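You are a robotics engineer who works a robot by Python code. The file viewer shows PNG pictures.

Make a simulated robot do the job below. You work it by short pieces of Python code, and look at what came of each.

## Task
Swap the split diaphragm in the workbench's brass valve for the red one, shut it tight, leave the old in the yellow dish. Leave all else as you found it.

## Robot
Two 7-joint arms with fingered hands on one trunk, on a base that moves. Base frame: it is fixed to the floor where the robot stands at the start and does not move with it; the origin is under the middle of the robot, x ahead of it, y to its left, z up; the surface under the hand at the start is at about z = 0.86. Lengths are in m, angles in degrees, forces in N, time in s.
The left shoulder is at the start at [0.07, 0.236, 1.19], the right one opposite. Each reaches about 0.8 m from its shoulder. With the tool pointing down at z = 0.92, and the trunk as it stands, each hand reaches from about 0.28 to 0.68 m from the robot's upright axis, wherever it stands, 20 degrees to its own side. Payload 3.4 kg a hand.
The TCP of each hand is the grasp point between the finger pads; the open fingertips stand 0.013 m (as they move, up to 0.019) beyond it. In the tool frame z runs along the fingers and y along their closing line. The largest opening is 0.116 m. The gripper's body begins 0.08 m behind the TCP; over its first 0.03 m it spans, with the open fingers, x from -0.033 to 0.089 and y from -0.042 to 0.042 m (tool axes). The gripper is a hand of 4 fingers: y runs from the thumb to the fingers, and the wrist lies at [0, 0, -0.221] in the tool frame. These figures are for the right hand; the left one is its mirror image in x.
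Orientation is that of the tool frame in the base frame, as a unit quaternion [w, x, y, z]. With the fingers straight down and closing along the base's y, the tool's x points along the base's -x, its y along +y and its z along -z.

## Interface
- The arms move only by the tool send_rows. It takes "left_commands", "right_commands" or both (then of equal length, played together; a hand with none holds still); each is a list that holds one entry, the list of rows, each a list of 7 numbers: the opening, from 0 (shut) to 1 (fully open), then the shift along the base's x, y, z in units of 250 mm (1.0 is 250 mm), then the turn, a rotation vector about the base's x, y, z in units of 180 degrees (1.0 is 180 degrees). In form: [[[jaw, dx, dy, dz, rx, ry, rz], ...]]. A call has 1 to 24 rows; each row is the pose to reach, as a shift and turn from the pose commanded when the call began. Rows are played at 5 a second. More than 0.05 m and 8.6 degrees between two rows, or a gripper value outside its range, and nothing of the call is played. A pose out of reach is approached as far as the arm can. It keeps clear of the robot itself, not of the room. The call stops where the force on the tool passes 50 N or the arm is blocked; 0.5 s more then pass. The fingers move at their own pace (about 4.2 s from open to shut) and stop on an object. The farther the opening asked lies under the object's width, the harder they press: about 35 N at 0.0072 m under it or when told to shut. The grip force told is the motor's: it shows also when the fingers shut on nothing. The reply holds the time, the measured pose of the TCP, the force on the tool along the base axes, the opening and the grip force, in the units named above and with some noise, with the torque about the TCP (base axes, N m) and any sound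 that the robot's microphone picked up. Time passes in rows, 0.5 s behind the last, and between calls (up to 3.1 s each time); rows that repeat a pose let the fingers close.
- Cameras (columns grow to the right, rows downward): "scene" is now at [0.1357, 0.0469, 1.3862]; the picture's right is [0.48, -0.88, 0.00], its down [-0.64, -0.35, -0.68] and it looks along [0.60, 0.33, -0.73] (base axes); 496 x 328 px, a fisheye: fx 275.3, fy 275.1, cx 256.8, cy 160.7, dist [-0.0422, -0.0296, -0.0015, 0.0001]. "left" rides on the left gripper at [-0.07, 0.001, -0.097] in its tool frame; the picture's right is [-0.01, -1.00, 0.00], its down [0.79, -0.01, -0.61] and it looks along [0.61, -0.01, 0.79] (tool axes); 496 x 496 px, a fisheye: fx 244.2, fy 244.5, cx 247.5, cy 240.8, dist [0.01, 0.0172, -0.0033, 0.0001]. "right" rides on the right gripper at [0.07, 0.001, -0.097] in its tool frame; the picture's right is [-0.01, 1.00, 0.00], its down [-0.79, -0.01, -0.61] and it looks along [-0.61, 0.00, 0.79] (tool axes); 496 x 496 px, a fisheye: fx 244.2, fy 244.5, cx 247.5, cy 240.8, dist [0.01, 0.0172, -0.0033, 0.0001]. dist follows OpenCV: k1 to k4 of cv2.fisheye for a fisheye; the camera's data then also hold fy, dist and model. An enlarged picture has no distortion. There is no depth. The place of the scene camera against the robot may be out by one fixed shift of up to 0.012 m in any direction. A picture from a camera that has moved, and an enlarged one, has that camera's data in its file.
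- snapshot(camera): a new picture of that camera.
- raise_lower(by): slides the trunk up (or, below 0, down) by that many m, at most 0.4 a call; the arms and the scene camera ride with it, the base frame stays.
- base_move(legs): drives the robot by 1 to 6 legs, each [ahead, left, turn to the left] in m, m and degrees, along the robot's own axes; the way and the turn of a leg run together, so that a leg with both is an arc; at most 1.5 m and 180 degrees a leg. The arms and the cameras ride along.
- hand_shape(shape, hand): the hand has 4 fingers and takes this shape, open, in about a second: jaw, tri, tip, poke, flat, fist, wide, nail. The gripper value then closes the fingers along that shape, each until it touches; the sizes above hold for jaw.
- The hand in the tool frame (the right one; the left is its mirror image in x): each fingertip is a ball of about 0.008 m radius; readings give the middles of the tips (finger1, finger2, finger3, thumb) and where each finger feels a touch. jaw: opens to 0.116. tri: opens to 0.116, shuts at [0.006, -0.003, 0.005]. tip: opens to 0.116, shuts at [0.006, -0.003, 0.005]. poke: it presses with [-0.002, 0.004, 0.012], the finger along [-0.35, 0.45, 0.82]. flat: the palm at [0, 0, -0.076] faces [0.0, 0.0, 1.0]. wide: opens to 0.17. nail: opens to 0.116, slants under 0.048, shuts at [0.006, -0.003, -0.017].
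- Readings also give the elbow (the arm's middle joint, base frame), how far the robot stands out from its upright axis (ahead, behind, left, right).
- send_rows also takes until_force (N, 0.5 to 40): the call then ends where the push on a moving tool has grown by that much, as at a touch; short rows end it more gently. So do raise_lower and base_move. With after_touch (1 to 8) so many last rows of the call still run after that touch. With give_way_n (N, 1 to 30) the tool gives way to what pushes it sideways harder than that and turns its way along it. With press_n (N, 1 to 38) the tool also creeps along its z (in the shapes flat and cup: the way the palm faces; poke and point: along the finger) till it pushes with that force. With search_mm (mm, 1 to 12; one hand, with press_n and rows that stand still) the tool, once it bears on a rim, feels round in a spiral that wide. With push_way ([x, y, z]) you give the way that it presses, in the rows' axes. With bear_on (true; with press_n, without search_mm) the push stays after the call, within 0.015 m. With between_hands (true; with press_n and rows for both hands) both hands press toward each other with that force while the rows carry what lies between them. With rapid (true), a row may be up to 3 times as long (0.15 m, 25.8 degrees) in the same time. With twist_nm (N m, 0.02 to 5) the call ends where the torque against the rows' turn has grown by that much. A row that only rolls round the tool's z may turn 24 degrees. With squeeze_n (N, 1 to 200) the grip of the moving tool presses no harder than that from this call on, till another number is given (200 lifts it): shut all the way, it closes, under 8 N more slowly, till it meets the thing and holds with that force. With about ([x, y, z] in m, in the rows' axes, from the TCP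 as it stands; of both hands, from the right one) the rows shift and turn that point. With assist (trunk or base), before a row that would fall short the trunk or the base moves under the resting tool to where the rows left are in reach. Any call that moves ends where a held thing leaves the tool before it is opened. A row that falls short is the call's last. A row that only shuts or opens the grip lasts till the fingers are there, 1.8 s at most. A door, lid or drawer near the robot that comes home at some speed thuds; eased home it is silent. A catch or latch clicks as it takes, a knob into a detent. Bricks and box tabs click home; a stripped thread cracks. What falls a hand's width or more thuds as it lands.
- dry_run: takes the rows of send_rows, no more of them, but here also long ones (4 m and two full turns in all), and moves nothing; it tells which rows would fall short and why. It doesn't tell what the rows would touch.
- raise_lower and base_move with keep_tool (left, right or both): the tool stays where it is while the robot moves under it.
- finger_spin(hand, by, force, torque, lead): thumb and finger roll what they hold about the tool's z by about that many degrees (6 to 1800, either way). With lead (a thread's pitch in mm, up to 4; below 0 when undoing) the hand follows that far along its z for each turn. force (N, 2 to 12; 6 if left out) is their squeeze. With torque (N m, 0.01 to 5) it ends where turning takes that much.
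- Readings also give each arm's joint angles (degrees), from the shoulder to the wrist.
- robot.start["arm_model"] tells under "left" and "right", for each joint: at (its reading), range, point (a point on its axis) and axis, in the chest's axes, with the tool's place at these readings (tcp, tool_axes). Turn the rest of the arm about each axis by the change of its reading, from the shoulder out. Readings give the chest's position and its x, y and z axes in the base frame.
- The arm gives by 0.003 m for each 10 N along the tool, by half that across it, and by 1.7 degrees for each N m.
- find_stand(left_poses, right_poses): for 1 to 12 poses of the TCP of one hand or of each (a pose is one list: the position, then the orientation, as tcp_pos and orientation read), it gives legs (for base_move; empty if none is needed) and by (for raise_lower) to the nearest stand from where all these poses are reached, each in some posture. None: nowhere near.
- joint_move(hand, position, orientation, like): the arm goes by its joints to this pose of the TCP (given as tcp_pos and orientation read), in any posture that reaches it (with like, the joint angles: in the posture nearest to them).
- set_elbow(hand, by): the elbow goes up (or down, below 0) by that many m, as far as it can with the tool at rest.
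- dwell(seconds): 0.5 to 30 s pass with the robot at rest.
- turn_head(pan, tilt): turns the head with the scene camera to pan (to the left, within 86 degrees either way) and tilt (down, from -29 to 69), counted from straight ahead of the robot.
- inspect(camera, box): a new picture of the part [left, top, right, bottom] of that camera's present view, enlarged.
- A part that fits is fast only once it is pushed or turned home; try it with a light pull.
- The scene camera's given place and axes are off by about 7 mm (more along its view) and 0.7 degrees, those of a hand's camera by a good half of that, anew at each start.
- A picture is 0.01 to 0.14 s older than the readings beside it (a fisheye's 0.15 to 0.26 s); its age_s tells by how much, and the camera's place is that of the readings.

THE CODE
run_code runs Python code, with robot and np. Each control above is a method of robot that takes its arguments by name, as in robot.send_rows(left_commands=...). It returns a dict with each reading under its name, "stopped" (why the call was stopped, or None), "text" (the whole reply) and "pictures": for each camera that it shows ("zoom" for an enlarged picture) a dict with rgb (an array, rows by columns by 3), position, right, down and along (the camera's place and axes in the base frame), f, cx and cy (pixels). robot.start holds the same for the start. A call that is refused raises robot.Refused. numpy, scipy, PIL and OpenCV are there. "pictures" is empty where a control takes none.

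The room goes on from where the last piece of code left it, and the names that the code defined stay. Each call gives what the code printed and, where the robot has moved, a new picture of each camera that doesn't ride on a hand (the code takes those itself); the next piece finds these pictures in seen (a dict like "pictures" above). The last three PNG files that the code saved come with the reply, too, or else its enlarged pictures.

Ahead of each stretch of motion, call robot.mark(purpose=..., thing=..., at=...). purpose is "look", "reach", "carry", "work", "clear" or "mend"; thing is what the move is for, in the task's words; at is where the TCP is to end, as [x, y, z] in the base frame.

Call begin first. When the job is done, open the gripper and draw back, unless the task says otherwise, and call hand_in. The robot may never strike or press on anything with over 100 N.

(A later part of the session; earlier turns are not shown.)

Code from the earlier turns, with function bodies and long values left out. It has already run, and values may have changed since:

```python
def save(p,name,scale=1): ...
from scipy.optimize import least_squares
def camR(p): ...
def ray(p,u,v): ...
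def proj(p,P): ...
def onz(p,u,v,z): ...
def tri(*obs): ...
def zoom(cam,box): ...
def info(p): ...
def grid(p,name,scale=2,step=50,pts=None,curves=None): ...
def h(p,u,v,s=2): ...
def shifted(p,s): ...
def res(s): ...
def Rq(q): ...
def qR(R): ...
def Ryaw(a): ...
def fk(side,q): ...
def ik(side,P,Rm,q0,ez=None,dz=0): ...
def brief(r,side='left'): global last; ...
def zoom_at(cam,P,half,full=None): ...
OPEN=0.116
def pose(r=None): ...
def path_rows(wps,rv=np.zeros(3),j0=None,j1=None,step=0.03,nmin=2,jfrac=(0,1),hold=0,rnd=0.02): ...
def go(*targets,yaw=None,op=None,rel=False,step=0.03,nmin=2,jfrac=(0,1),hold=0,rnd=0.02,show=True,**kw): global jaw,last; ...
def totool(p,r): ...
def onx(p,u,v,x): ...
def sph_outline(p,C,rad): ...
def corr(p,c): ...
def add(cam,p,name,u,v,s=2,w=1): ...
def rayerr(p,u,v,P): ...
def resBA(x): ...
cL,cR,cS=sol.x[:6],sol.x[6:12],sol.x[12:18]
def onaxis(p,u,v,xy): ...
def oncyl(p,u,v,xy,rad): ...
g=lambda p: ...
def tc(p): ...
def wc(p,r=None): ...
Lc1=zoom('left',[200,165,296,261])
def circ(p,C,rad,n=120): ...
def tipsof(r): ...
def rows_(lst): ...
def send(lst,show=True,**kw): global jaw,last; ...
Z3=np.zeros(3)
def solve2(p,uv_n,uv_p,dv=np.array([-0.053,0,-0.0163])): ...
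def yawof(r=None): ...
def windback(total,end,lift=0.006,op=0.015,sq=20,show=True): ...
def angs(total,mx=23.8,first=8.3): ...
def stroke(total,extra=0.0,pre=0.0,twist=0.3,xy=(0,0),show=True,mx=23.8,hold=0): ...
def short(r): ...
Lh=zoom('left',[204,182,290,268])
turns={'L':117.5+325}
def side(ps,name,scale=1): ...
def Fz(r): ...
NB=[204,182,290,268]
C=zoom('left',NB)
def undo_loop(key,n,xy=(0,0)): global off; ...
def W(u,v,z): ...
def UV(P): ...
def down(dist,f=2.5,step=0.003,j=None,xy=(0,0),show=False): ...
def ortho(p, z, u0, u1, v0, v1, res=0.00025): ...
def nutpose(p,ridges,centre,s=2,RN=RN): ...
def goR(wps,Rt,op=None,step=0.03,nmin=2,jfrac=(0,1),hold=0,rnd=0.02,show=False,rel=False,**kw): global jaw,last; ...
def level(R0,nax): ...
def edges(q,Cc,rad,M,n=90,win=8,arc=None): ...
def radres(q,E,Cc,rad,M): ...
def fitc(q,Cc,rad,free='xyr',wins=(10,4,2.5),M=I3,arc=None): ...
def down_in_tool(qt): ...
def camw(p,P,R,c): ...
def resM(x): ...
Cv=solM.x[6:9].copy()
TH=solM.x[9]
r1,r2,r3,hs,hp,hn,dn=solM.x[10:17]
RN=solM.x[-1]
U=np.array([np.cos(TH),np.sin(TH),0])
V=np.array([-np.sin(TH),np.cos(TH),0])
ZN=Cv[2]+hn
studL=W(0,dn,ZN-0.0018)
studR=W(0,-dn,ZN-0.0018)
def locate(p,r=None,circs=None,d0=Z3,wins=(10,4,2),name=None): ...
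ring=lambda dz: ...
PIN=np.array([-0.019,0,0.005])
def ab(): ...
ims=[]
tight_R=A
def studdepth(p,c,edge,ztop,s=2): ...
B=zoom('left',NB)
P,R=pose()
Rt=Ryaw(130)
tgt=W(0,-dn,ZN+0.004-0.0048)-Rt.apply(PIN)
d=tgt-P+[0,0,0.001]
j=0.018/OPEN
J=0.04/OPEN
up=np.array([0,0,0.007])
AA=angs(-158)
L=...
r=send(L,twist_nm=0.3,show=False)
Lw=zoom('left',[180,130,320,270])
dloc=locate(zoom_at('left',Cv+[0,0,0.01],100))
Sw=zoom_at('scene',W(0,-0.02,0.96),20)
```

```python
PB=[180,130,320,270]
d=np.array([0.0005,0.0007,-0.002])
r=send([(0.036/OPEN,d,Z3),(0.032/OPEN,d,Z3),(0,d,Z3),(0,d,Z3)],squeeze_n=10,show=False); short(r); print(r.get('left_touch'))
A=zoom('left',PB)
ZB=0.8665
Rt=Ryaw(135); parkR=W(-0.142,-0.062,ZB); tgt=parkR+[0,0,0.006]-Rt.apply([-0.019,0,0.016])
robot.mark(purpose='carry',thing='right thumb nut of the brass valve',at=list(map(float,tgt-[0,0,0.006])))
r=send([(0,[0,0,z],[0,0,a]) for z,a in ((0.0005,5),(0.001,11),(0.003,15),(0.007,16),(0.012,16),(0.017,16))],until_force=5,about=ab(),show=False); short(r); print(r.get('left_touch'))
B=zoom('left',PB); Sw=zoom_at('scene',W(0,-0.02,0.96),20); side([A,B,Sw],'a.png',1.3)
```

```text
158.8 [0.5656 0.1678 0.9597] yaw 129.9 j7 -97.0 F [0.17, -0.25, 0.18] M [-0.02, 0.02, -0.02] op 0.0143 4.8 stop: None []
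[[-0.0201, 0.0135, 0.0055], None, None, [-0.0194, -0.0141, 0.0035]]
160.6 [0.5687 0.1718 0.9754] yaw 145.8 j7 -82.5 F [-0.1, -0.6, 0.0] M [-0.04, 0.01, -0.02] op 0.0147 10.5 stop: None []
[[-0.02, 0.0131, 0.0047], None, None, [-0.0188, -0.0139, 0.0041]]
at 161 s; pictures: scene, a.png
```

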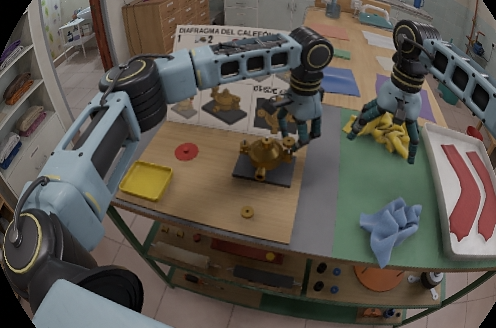

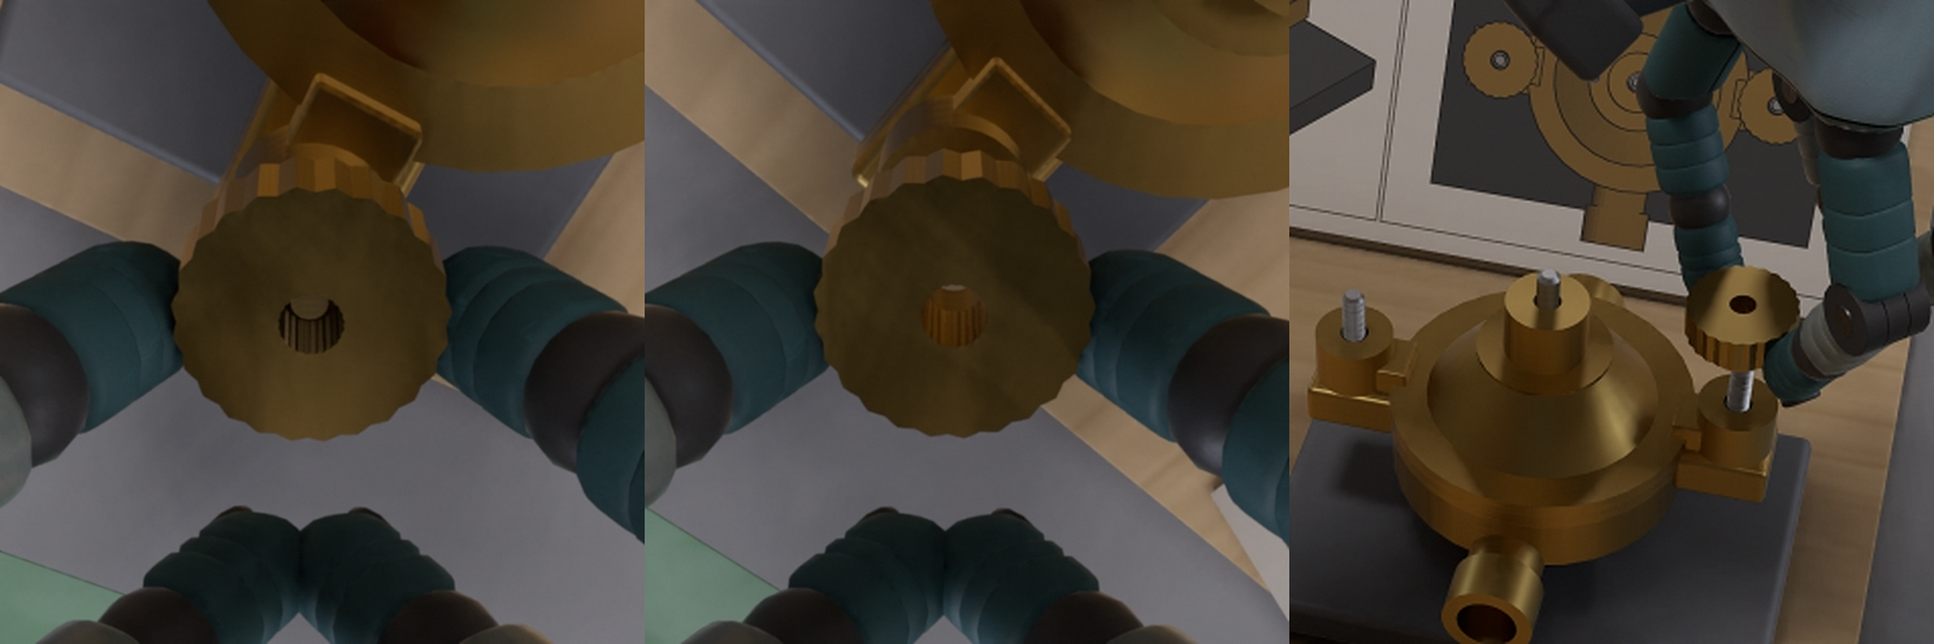

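```python
P,R=pose()
r=goR([P+[-0.012,-0.003,0.006],tgt*[1,1,0]+U*0.025+[0,0,0.98],tgt],Rt,rnd=0.05,step=0.025)
r=down(0.012,f=3,step=0.002)
B=zoom('left',PB); Sw=zoom_at('scene',parkR+[0,0,0.02],30); side([B,Sw],'a.png',1.5)
```

```text
164.0 [0.4311 0.1277 0.8884] yaw 135.1 j7 -66.8 F [-0.5, 0.6, -0.3] M [0.0, -0.01, -0.01] op 0.0142 4.8 stop: None []
165.7 [0.4315 0.1281 0.8825] yaw 135.1 j7 -66.9 F [-0.2, -0.5, -0.8] M [-0.01, -0.03, -0.02] op 0.0144 7.3 stop: stopped in row 6 (left hand): the force on the tool changed by as much as was asked; the commanded pose now lies on the row's line, as far along as the tool got []
at 166 s; pictures: scene, a.png
```

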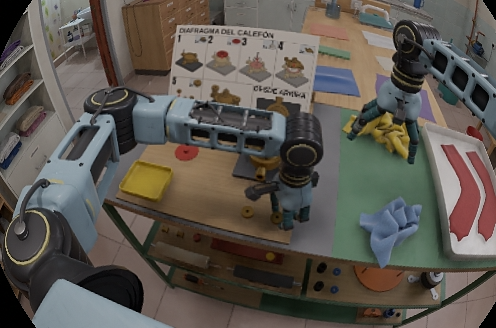

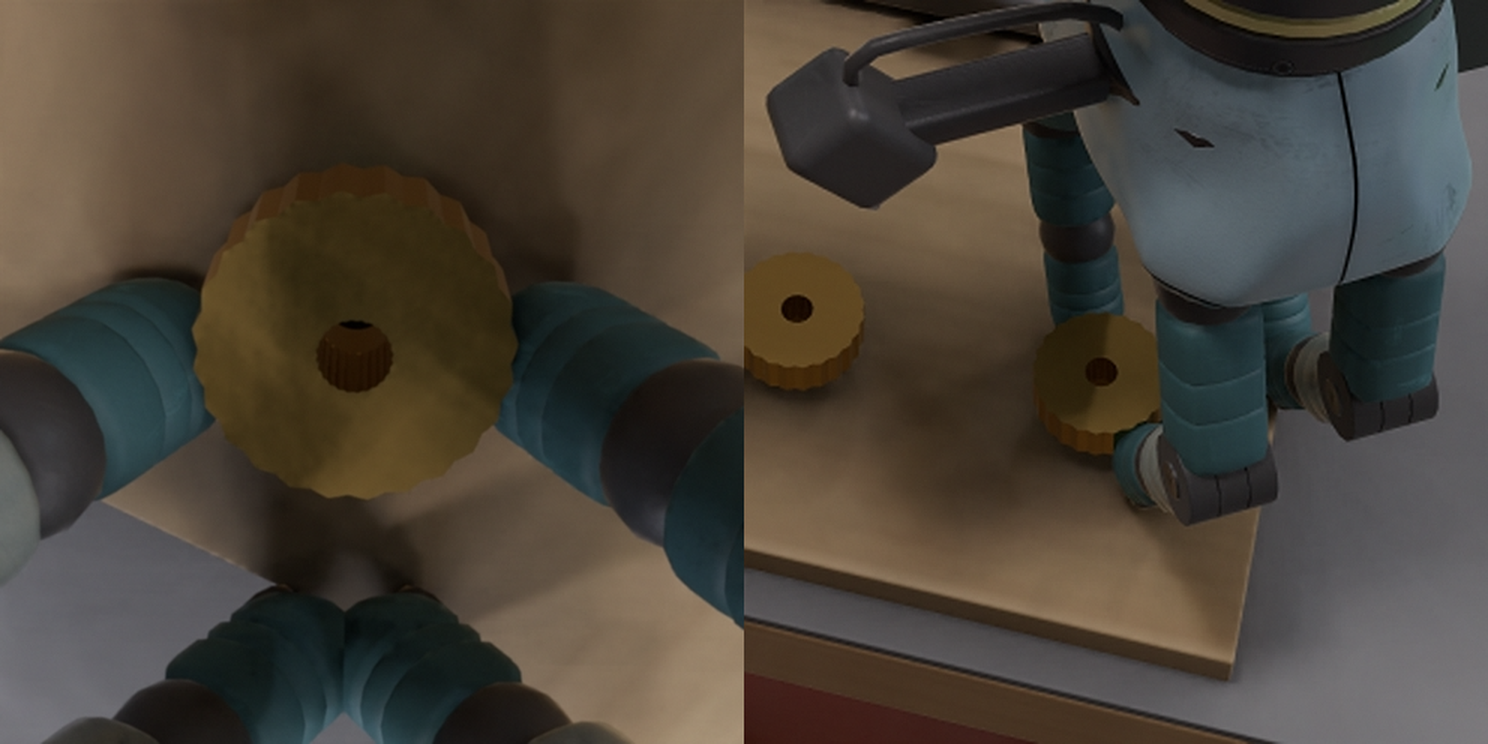

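```python
P,R=pose(); nutR_park=P+R.apply([-0.0205,0,0.0])
robot.mark(purpose='clear',thing='right thumb nut of the brass valve',at=list(map(float,P+[0,0,0.02])))
j=0.04/OPEN
r=send([(j,Z3,Z3),(j,[0,0,0.005],Z3),(j,[0,0,0.02],Z3)],show=False); short(r)
A=zoom('left',PB)
YC=np.degrees(TH)+90; RC=Ryaw(YC)
Tc=W(0,0,0.9585)-RC.apply(PIN)
robot.mark(purpose='reach',thing='cover of the brass valve',at=list(map(float,Tc)))
r=goR([W(-0.115,-0.055,0.995),Tc+[0,0,0.033],Tc+[0,0,0.01]],RC,op=0.036,rnd=0.025,hold=1)
Ly=zoom_at('left',Cv+[0,0,0.0],105); ry=r; dloc=locate(Ly,name='a.png'); print(Tc-pose()[0]-dloc)
B=zoom('left',PB); Sw=zoom_at('scene',W(0,0,0.96),20); side([A,B,Sw],'b.png',1.3)
```

```text
167.6 [0.4308 0.1274 0.9036] yaw 135.1 j7 -66.6 F [-0.6, 1.2, 0.1] M [0.03, 0.01, 0.0] op 0.0398 0.0 stop: None []
170.3 [0.5459 0.2141 0.9731] yaw 104.2 j7 -124.1 F [-0.5, 0.1, -0.8] M [0.0, 0.01, -0.05] op 0.0362 0.0 stop: None []
locate [ 0.0004 -0.0009  0.0007] [76, 75, 64] med 0.072 mm
[-0.0016  0.0025 -0.0103]
at 170 s; pictures: scene, a.png, b.png
```

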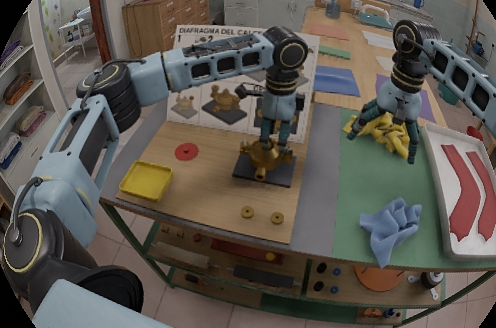

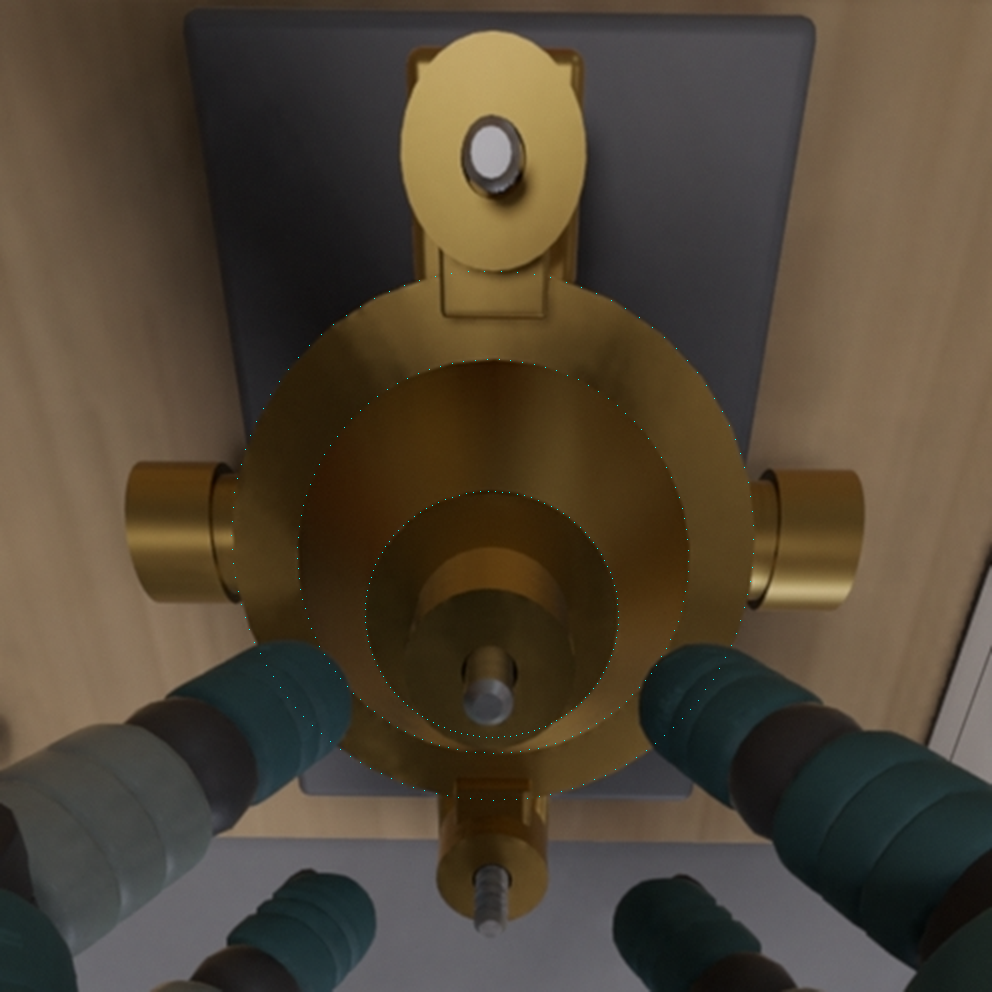

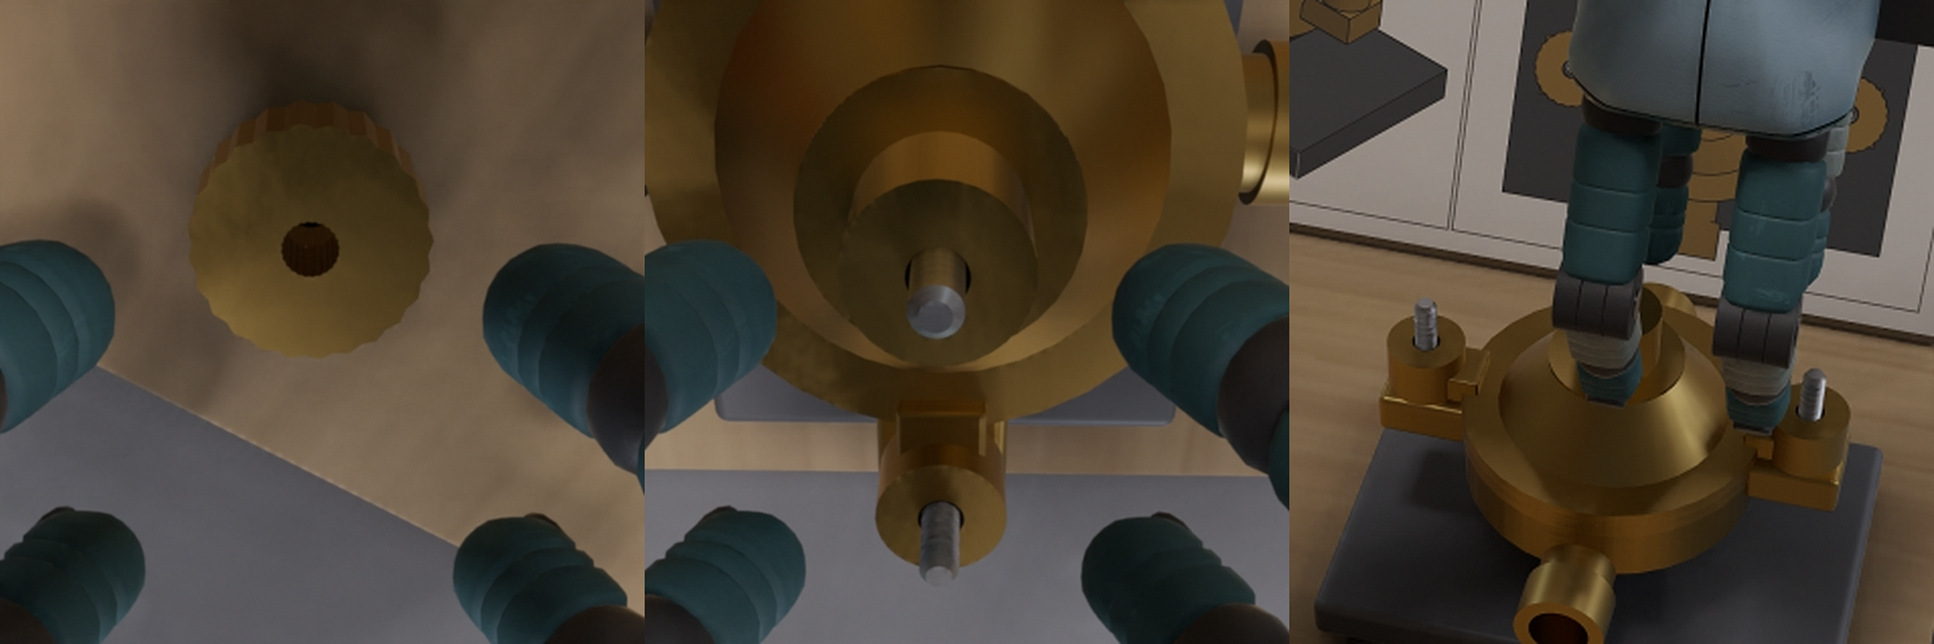

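```python
Tc=W(0,0,0.9578)-RC.apply(PIN)
d=Tc-pose()[0]-dloc; j=0.03/OPEN
r=send([(j,d*[0.7,0.7,0.4],Z3),(j,d,Z3),(j,d,Z3)],show=False); short(r)
CB=[140,30,360,250]
dloc=locate(zoom('left',CB)); e=Tc-pose()[0]-dloc; print('left',e,e@U,e@V)
d=np.clip(e,-0.002,0.002)
r=send([(0.026/OPEN,d,Z3),(0,d,Z3),(0,d,Z3),(0,d,Z3)],squeeze_n=20)
Lz=zoom('left',CB); rz=r; dloc=locate(Lz,name='a.png'); e=Tc-pose()[0]-dloc; print('left',e,e@U,e@V); dz_=dloc
Sw=zoom_at('scene',W(0,0,0.96),20); grid(Sw,'b.png')
```

```text
171.2 [0.5438 0.2167 0.9621] yaw 104.2 j7 -124.3 F [-1.2, -0.2, -0.4] M [-0.02, 0.02, 0.0] op 0.0296 0.0 stop: None []
locate [ 0.0017 -0.0001 -0.0011] [63, 53, 70] med 0.086 mm
left [-0.0008 -0.001   0.0018] -0.0010438803807513628 -0.0007623658805841397
clock: 173.4
left_tcp_pos: [0.5426, 0.2166, 0.9641]
left_orientation: [0.001, 0.789, -0.614, 0.0]
left_force: [-1.3, -0.7, 0.4]
left_mean force: [-0.13, -0.41, -0.3]
left_moment: [0.0, 0.09, 0.0]
left_opening: 0.0134
left_finger_force: 20.2
left_shape: tip
left_fingertips: [[-0.0194, 0.0161, 0.004], [0.0187, 0.0048, 0.0036], [0.0189, -0.0037, 0.0033], [-0.019, -0.0181, 0.0036]]
left_touch: [[-0.0189, 0.0149, 0.0113], -, -, [-0.019, -0.017, 0.01]]
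left_joint angles: [86.0, 41.5, -85.4, 83.3, 86.8, -91.5, -124.0]
left_elbow: [0.2946, 0.3963, 1.1808]
left joints allow a turn about the tool's z of: [40.0, -290.0]
robot x, y, heading: [0.0019, 0.001, -0.1]
chest position: [0.0049, 0.0005, 1.1941]
locate [ 0.0014 -0.0011 -0.0016] [49, 53, 65] med 0.077 mm
left [0.0006 0.0001 0.0003] 0.0006446243358175937 -7.235903599793498e-05
at 173 s; pictures: scene, a.png, b.png
```

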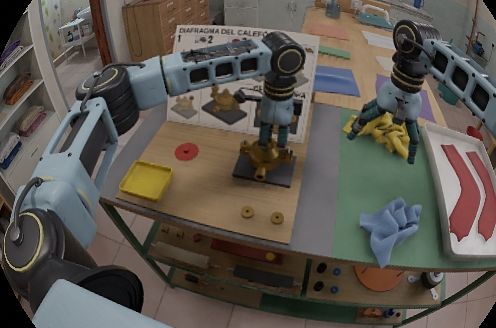

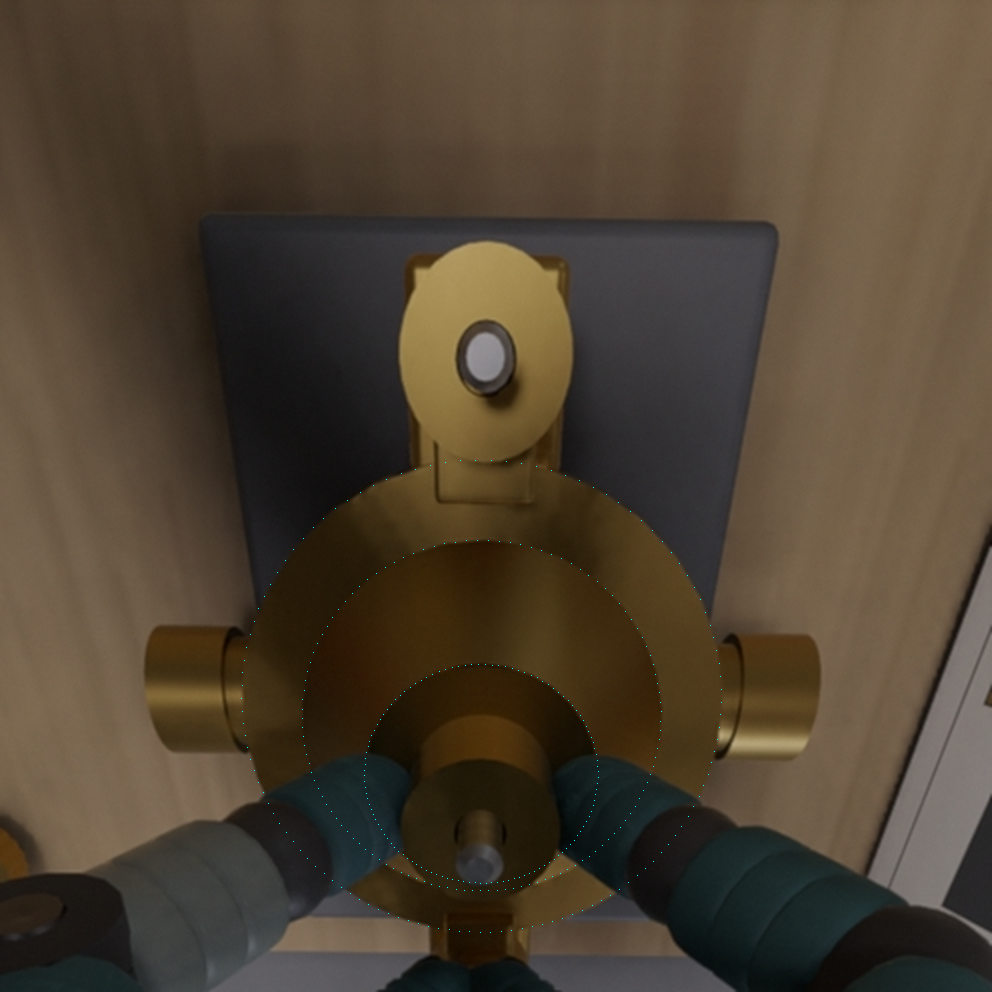

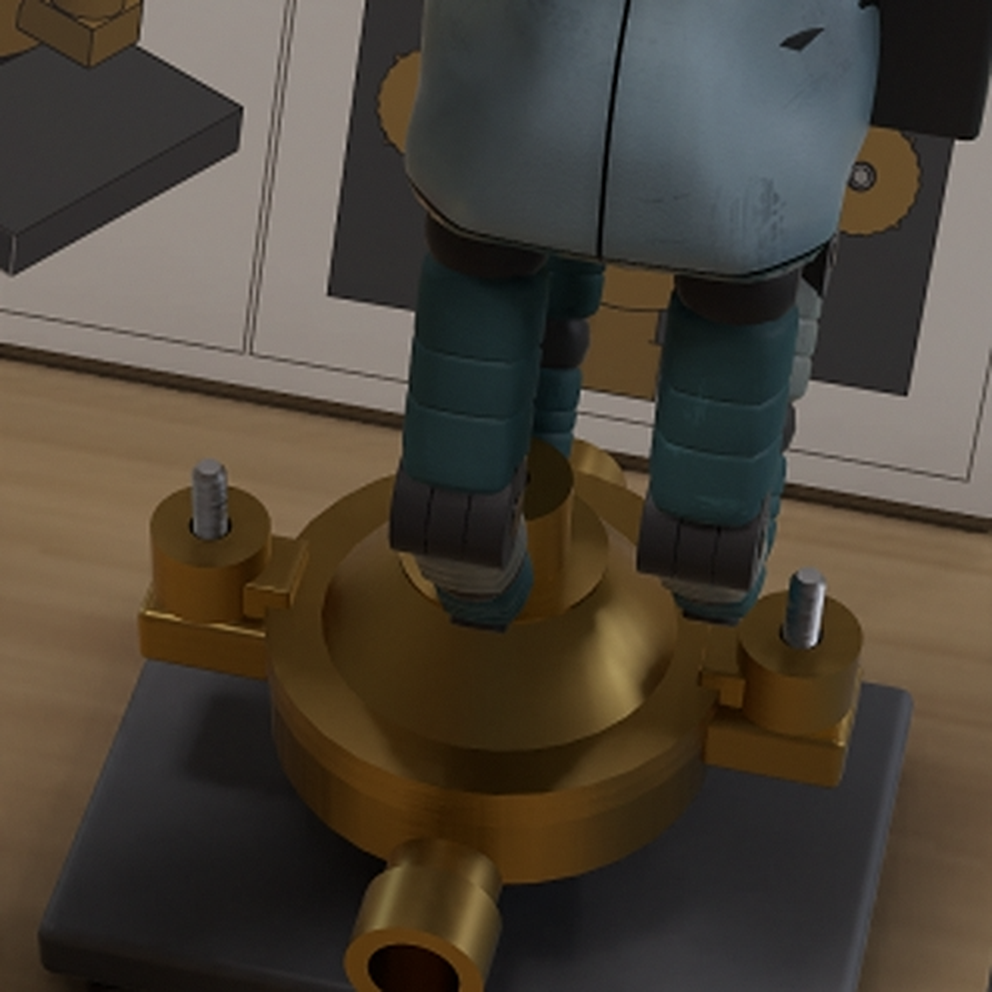

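```python
parkC=W(-0.112,0.135,ZB)
robot.mark(purpose='carry',thing='cover of the brass valve',at=list(map(float,parkC+[0,0,0.033]-RC.apply(PIN))))
r=send([(0,[0.0003,0,z],Z3) for z in (0.003,0.007,0.012,0.017,0.022,0.027,0.032,0.037,0.042,0.047,0.052,0.057)],until_force=9)
La2=zoom('left',CB); ra2=r; grid(La2,'a.png')
Sw=zoom_at('scene',W(0,0,0.97),20); grid(Sw,'b.png')
Rw=zoom('right',[406,115,496,205]); grid(Rw,'c.png')
```

```text
clock: 177.0
left_tcp_pos: [0.5416, 0.2158, 1.0196]
left_orientation: [0.002, 0.79, -0.613, 0.001]
left_force: [-0.1, 0.6, -4.0]
left_moment: [-0.06, -0.01, 0.02]
left_opening: 0.0135
left_finger_force: 19.7
left_shape: tip
left_fingertips: [[-0.0194, 0.0161, 0.004], [0.0187, 0.0048, 0.0036], [0.0189, -0.0037, 0.0033], [-0.019, -0.0181, 0.0036]]
left_touch: [[-0.0187, 0.0149, 0.0112], -, -, [-0.0187, -0.017, 0.0099]]
left_joint angles: [90.6, 41.1, -82.0, 83.0, 89.3, -98.1, -123.8]
left_elbow: [0.294, 0.3944, 1.1973]
left joints allow a turn about the tool's z of: [40.0, -290.0]
robot x, y, heading: [0.0019, 0.001, -0.1]
chest position: [0.006, 0.001, 1.1931]
at 177 s; pictures: scene, a.png, b.png, c.png
```

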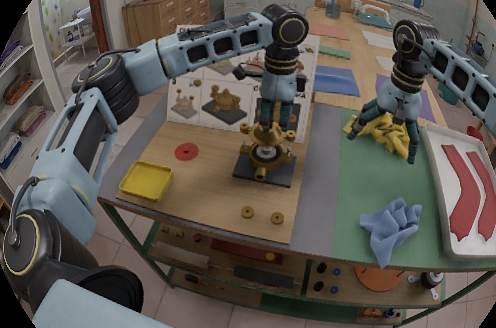

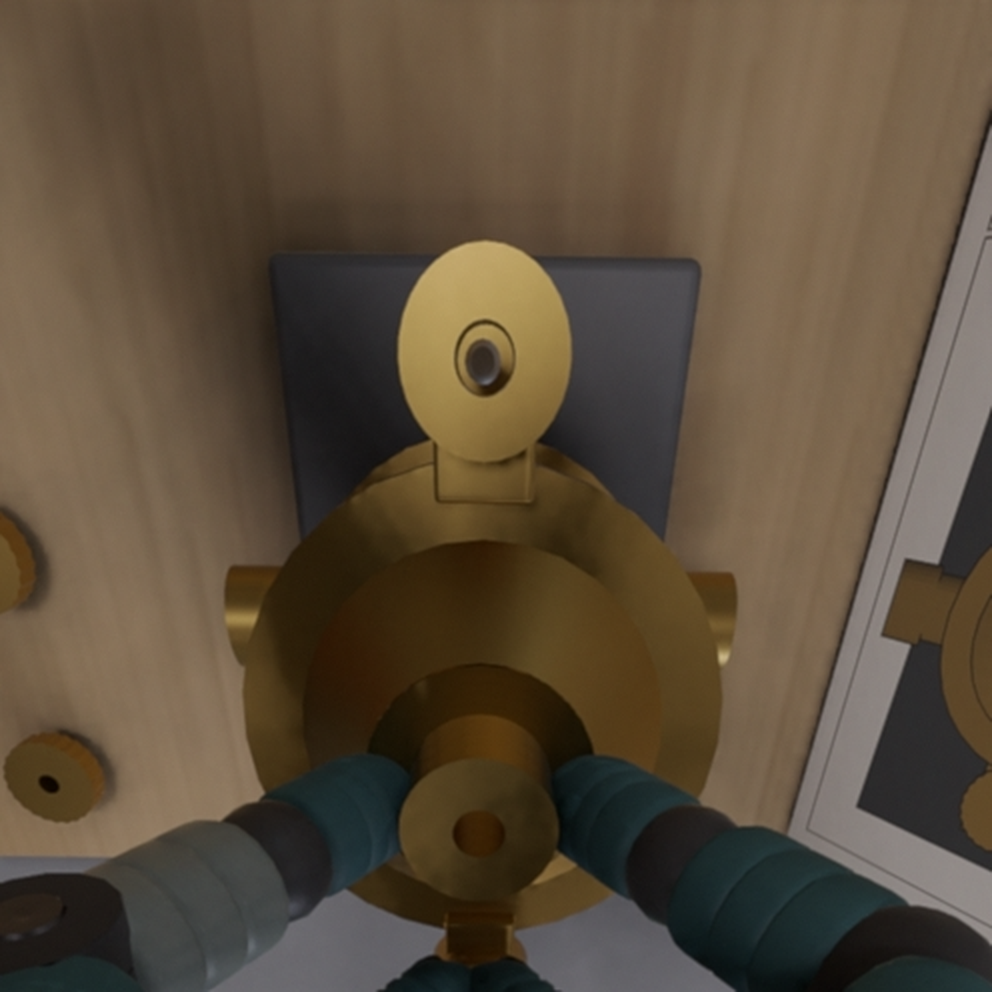

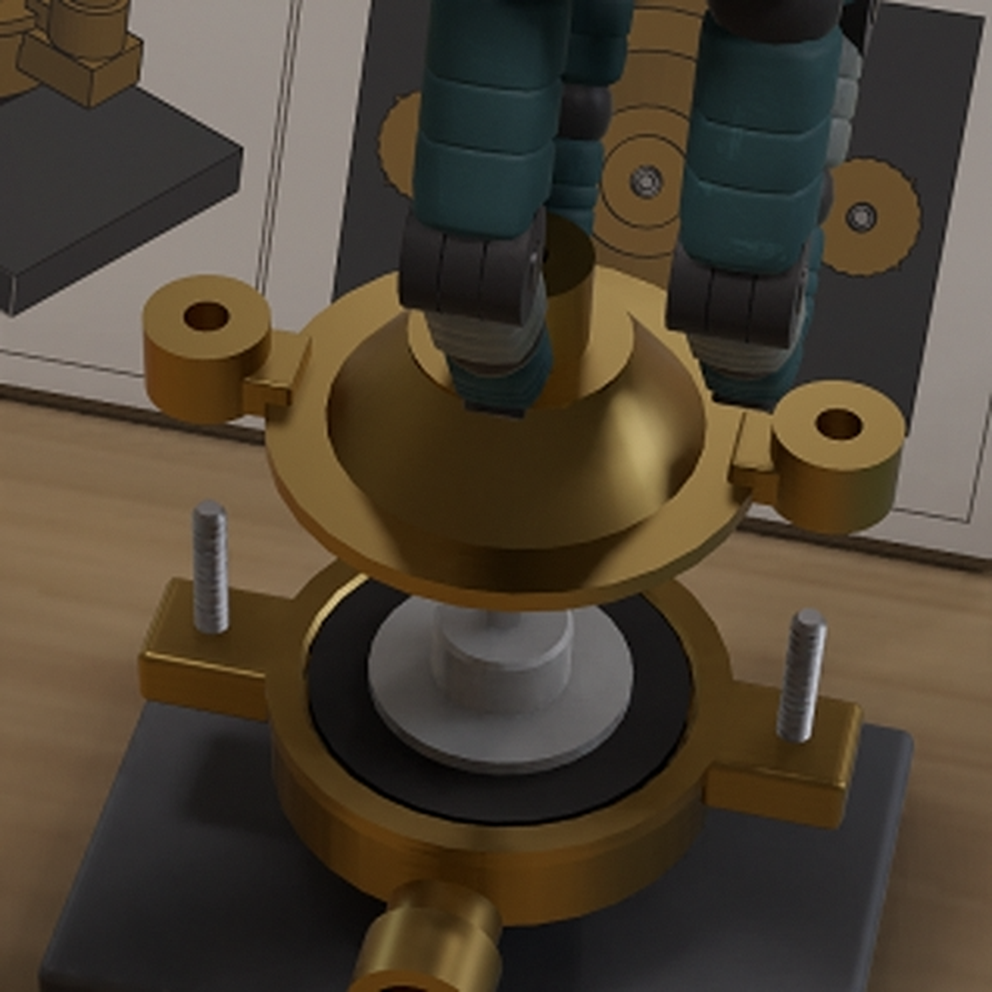

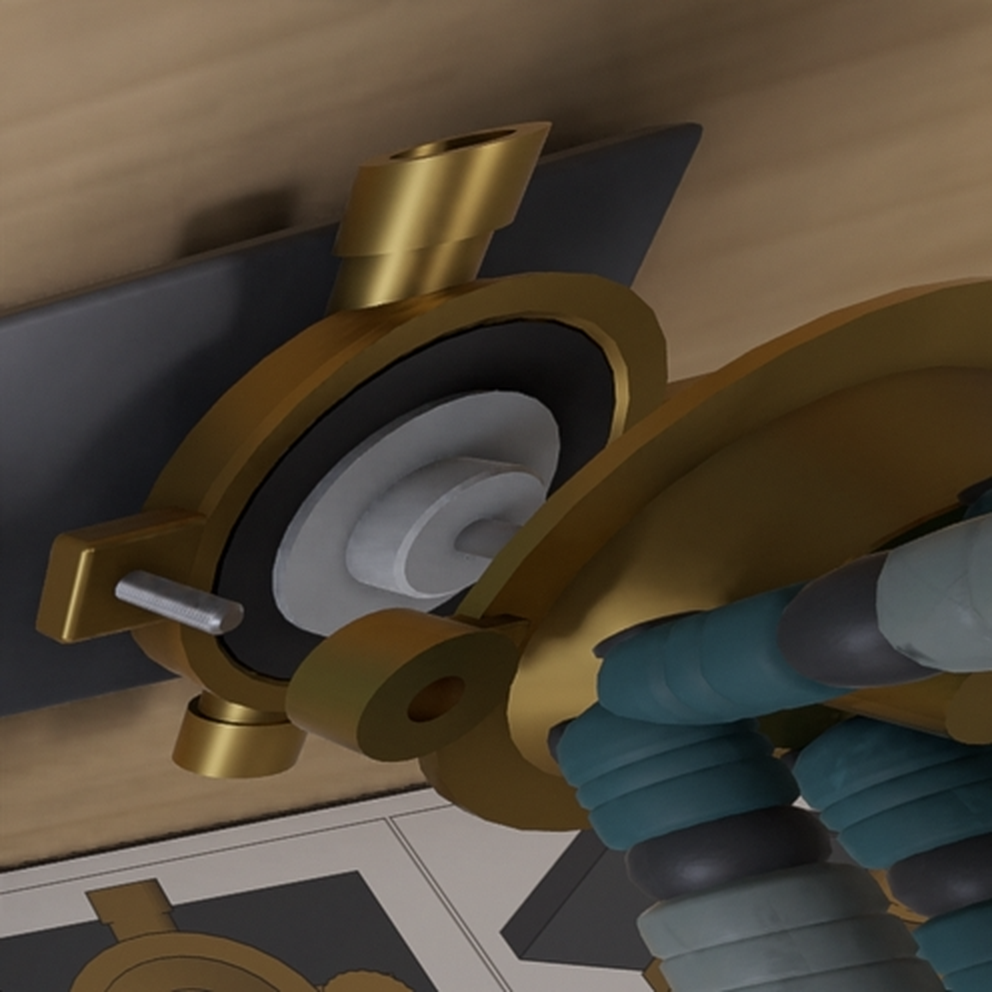

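```python
S_ref,R_ref=Sw,Rw
P,R=pose(); tgt=parkC+[0,0,0.032+0.007]-RC.apply(PIN)
r=goR([P+[-0.012,0.008,0.008],tgt*[1,1,0]+[0.02,-0.01,1.02],tgt],None,rnd=0.05,step=0.025)
r=down(0.013,f=4,step=0.002)
B=zoom('left',CB); Sw=zoom_at('scene',parkC+[0,0,0.02],50); Rw=zoom('right',[406,115,496,205]); side([B,Sw,Rw],'a.png',1.3)
```

```text
180.0 [0.403  0.3195 0.9106] yaw 104.3 j7 -124.0 F [0.3, -0.7, -3.6] M [-0.06, -0.03, 0.01] op 0.0135 20.1 stop: None []
181.9 [0.4033 0.3196 0.9035] yaw 104.3 j7 -124.0 F [0.7, -0.5, -3.3] M [-0.07, 0.04, 0.01] op 0.0135 20.1 stop: stopped in row 7 (left hand): the force on the tool changed by as much as was asked; the commanded pose now lies on the row's line, as far along as the tool got []
at 182 s; pictures: scene, a.png
```

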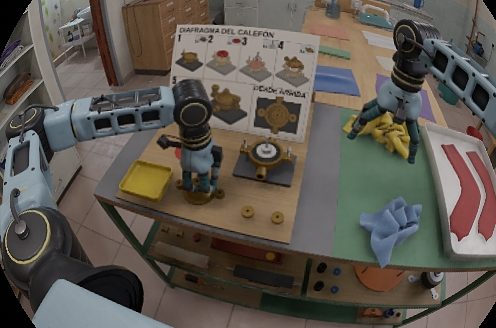

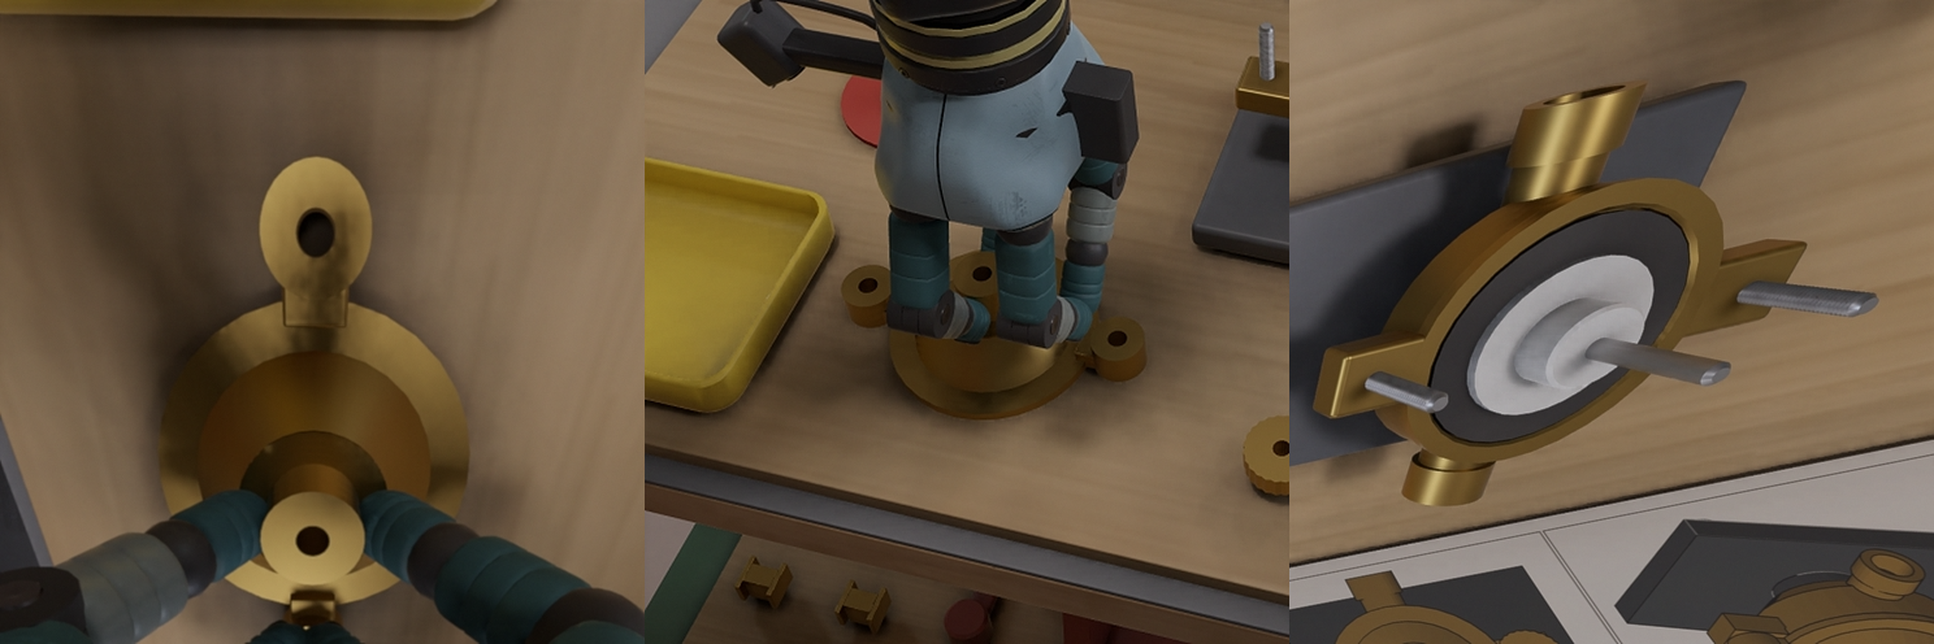

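```python
R_open=zoom('right',[406,115,496,205]); S_open=zoom_at('scene',W(0,0,0.93),20)
P,R=pose(); Tcover=P.copy(); L_coverpark=B
robot.mark(purpose='clear',thing='cover of the brass valve',at=list(map(float,P+[0,0,0.022])))
j=0.036/OPEN
r=send([(j,Z3,Z3),(j,[0,0,0.005],Z3),(j,[0,0,0.022],Z3)],show=False); short(r)
Tp=W(0,0,0.965)-RC.apply(PIN)
robot.mark(purpose='reach',thing='pin plate on the split diaphragm',at=list(map(float,W(0,0,0.939)-RC.apply(PIN))))
r=goR([P+[0.015,-0.012,0.10],Tp+[0,0,0.03],Tp],RC,rnd=0.03,hold=1)
Lp1=zoom('left',CB); rp1=r; grid(Lp1,'a.png'); grid(S_open,'b.png'); grid(R_open,'c.png')
```

```text
183.8 [0.4038 0.3203 0.925 ] yaw 104.3 j7 -123.9 F [0.6, -0.2, -0.1] M [0.02, -0.01, 0.02] op 0.0355 0.0 stop: None []
186.5 [0.5441 0.2146 0.9696] yaw 104.3 j7 -123.8 F [0.2, 0.8, 0.4] M [0.01, -0.03, -0.01] op 0.0355 0.1 stop: None []
at 187 s; pictures: scene, a.png, b.png, c.png
```

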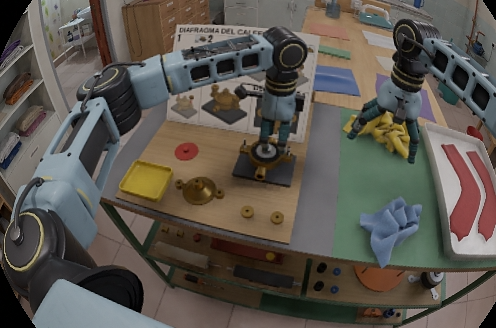

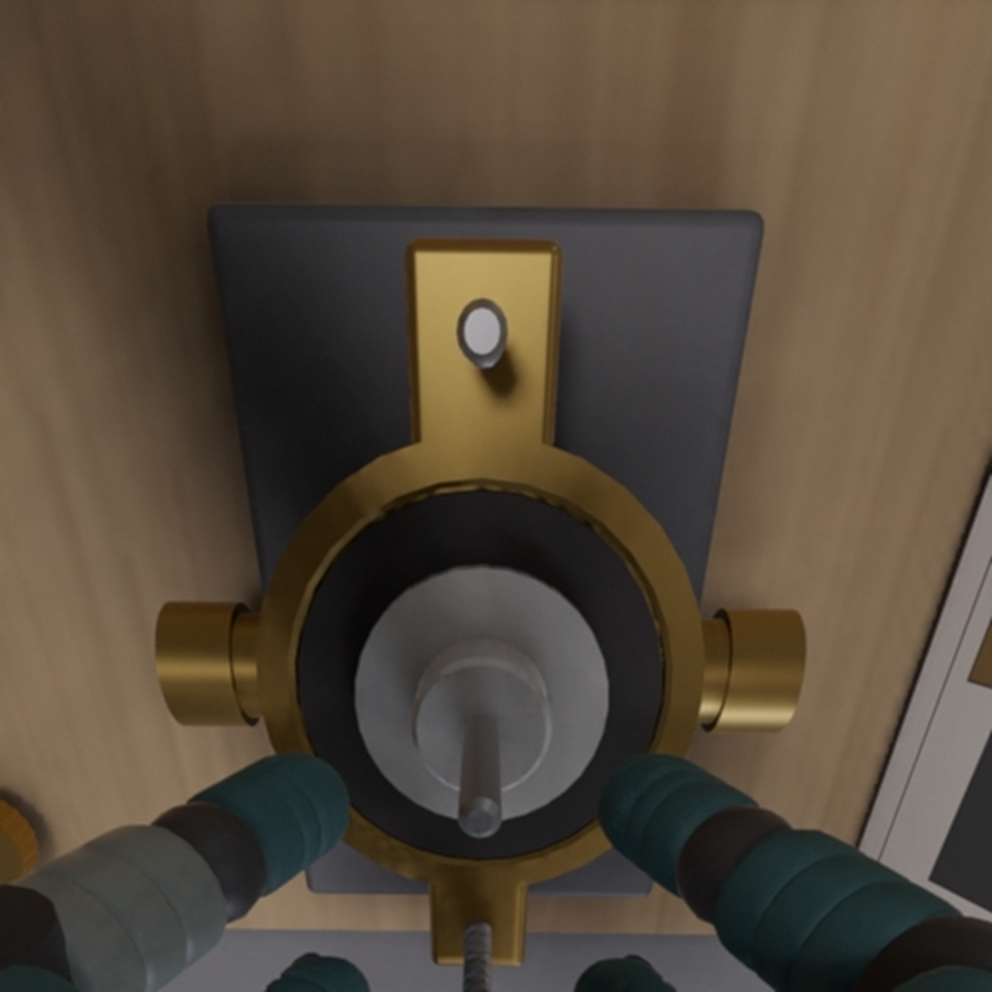

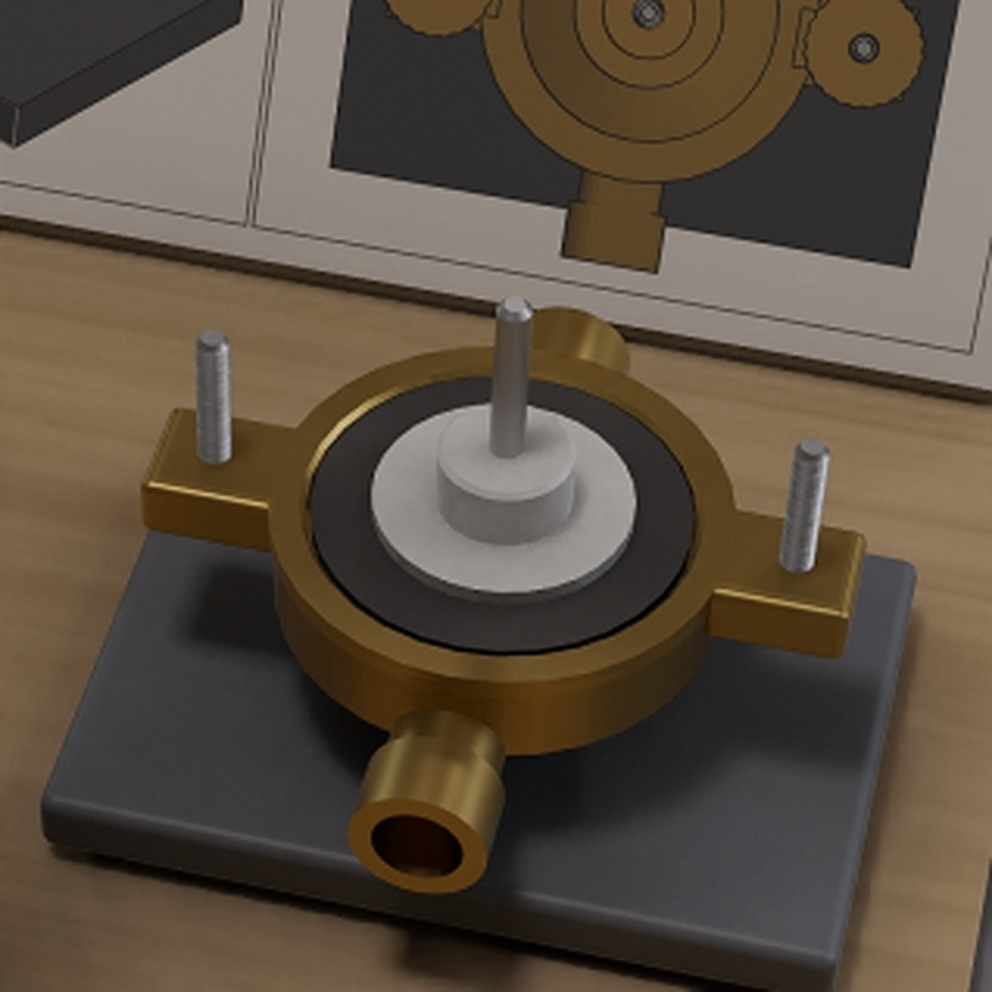

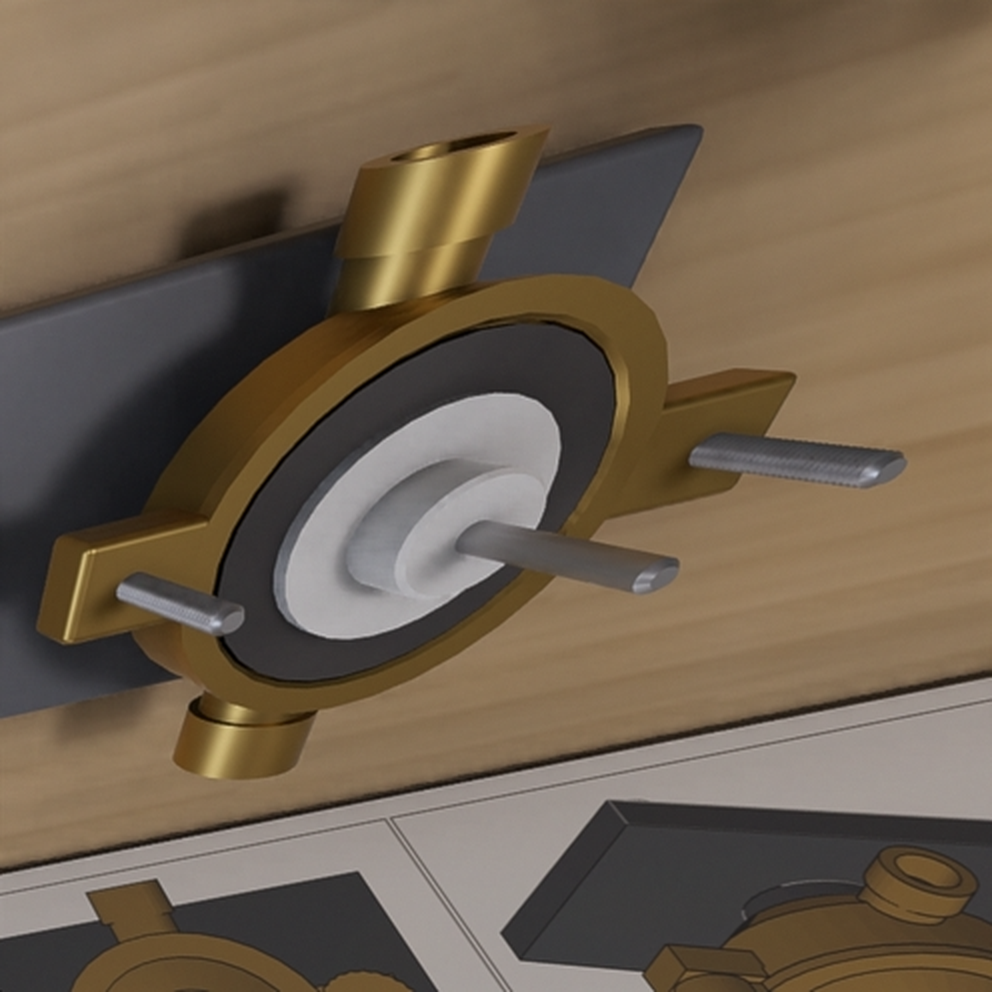

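```python
def anchor(p,c,pairs):
    q=corr(p,c)
    s=least_squares(lambda d:np.concatenate([proj(shifted(q,d),P)-h(p,*uv)[1:] for P,uv in pairs]+[d*150]),Z3,x_scale=1e-3)
    print('anchor',s.x,s.fun[:-3].round(1)); return shifted(q,s.x)
pinT=Cv+[0,0,hp]
So=anchor(S_open,cS,[(studL,(211,338)),(studR,(812.5,447)),(pinT,(514,304))])
Ro=anchor(R_open,cR,[(studL,(890,468)),(studR,(233,619)),(pinT,(662,576))])
for n,a,b,xy in (('rim L',(215,451),(711,451),studL),('rim R',(797,559),(131,588),studR),('hub top',(508,447),(478,539),pinT),('disc top',(503.5,497),(423,516),pinT)):
    print(n,onaxis(*h(So,*a),xy),onaxis(*h(Ro,*b),xy))
print('disc',fitc(So,[Cv[0],Cv[1],0.927],0.023,free='zr',wins=(4,2),arc=(-80,100)),fitc(Ro,[Cv[0],Cv[1],0.927],0.023,free='zr',wins=(4,2),arc=(10,170)))
print('dia',fitc(So,[Cv[0],Cv[1],0.924],0.034,free='zr',wins=(4,2),arc=(-80,100)))
print('hub',onaxis(*h(So,438,446),pinT),oncyl(*h(So,502,543),pinT,0.0118),oncyl(*h(So,503,500),pinT,0.0118))
q=wc(Lp1)
print('outer',fitc(q,[Cv[0],Cv[1],0.9256],r3,free='xyz'))
print('disc',fitc(q,[Cv[0],Cv[1],0.927],0.023,free='xyr'))
print('dia',fitc(q,[Cv[0],Cv[1],0.924],0.034,free='xyr'))
print(onz(*h(q,482,331),studL[2])-studL,onz(*h(q,480,822),pinT[2])-pinT)
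```

```text
anchor [ 0.0005 -0.0005  0.0018] [-0.1 -0.1  0.9 -2.1 -0.8  2.2]
anchor [-0.0008 -0.0014  0.0032] [ 0.4  0.7  0.   1.1 -0.4 -1.6]
rim L (np.float64(0.9264302987887119), np.float64(4.698791781727278e-05)) (np.float64(0.9269838486424035), np.float64(0.0004735596762351623))
rim R (np.float64(0.9254902759224528), np.float64(0.0003281668152750783)) (np.float64(0.926219605452357), np.float64(0.000548710622333814))
hub top (np.float64(0.9402429939952235), np.float64(0.00035613292969568236)) (np.float64(0.9415427979436332), np.float64(0.0008010643769905276))
disc top (np.float64(0.9278387202807099), np.float64(2.0536645243914547e-05)) (np.float64(0.9282787286570945), np.float64(0.0010124599400618635))
disc (array([0.54  , 0.2341, 0.9282, 0.0232]), 84, 0.14) (array([0.54  , 0.2341, 0.9288, 0.0226]), 67, 0.09)
dia (array([0.54  , 0.2341, 0.924 , 0.0351]), 70, 0.14)
hub (np.float64(0.9400222943571107), np.float64(0.011793346254705891)) 0.928435112942043 0.9390923396498265
outer (array([0.5393, 0.2354, 0.9238, 0.0415]), 65, 0.089)
disc (array([0.5395, 0.2356, 0.927 , 0.0233]), 86, 0.005)
dia (array([0.5392, 0.2357, 0.924 , 0.0343]), 58, 0.048)
[-0.0009  0.0012  0.    ] [-0.0008  0.0017  0.    ]
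at 187 s; pictures: none, as the robot has not moved
```

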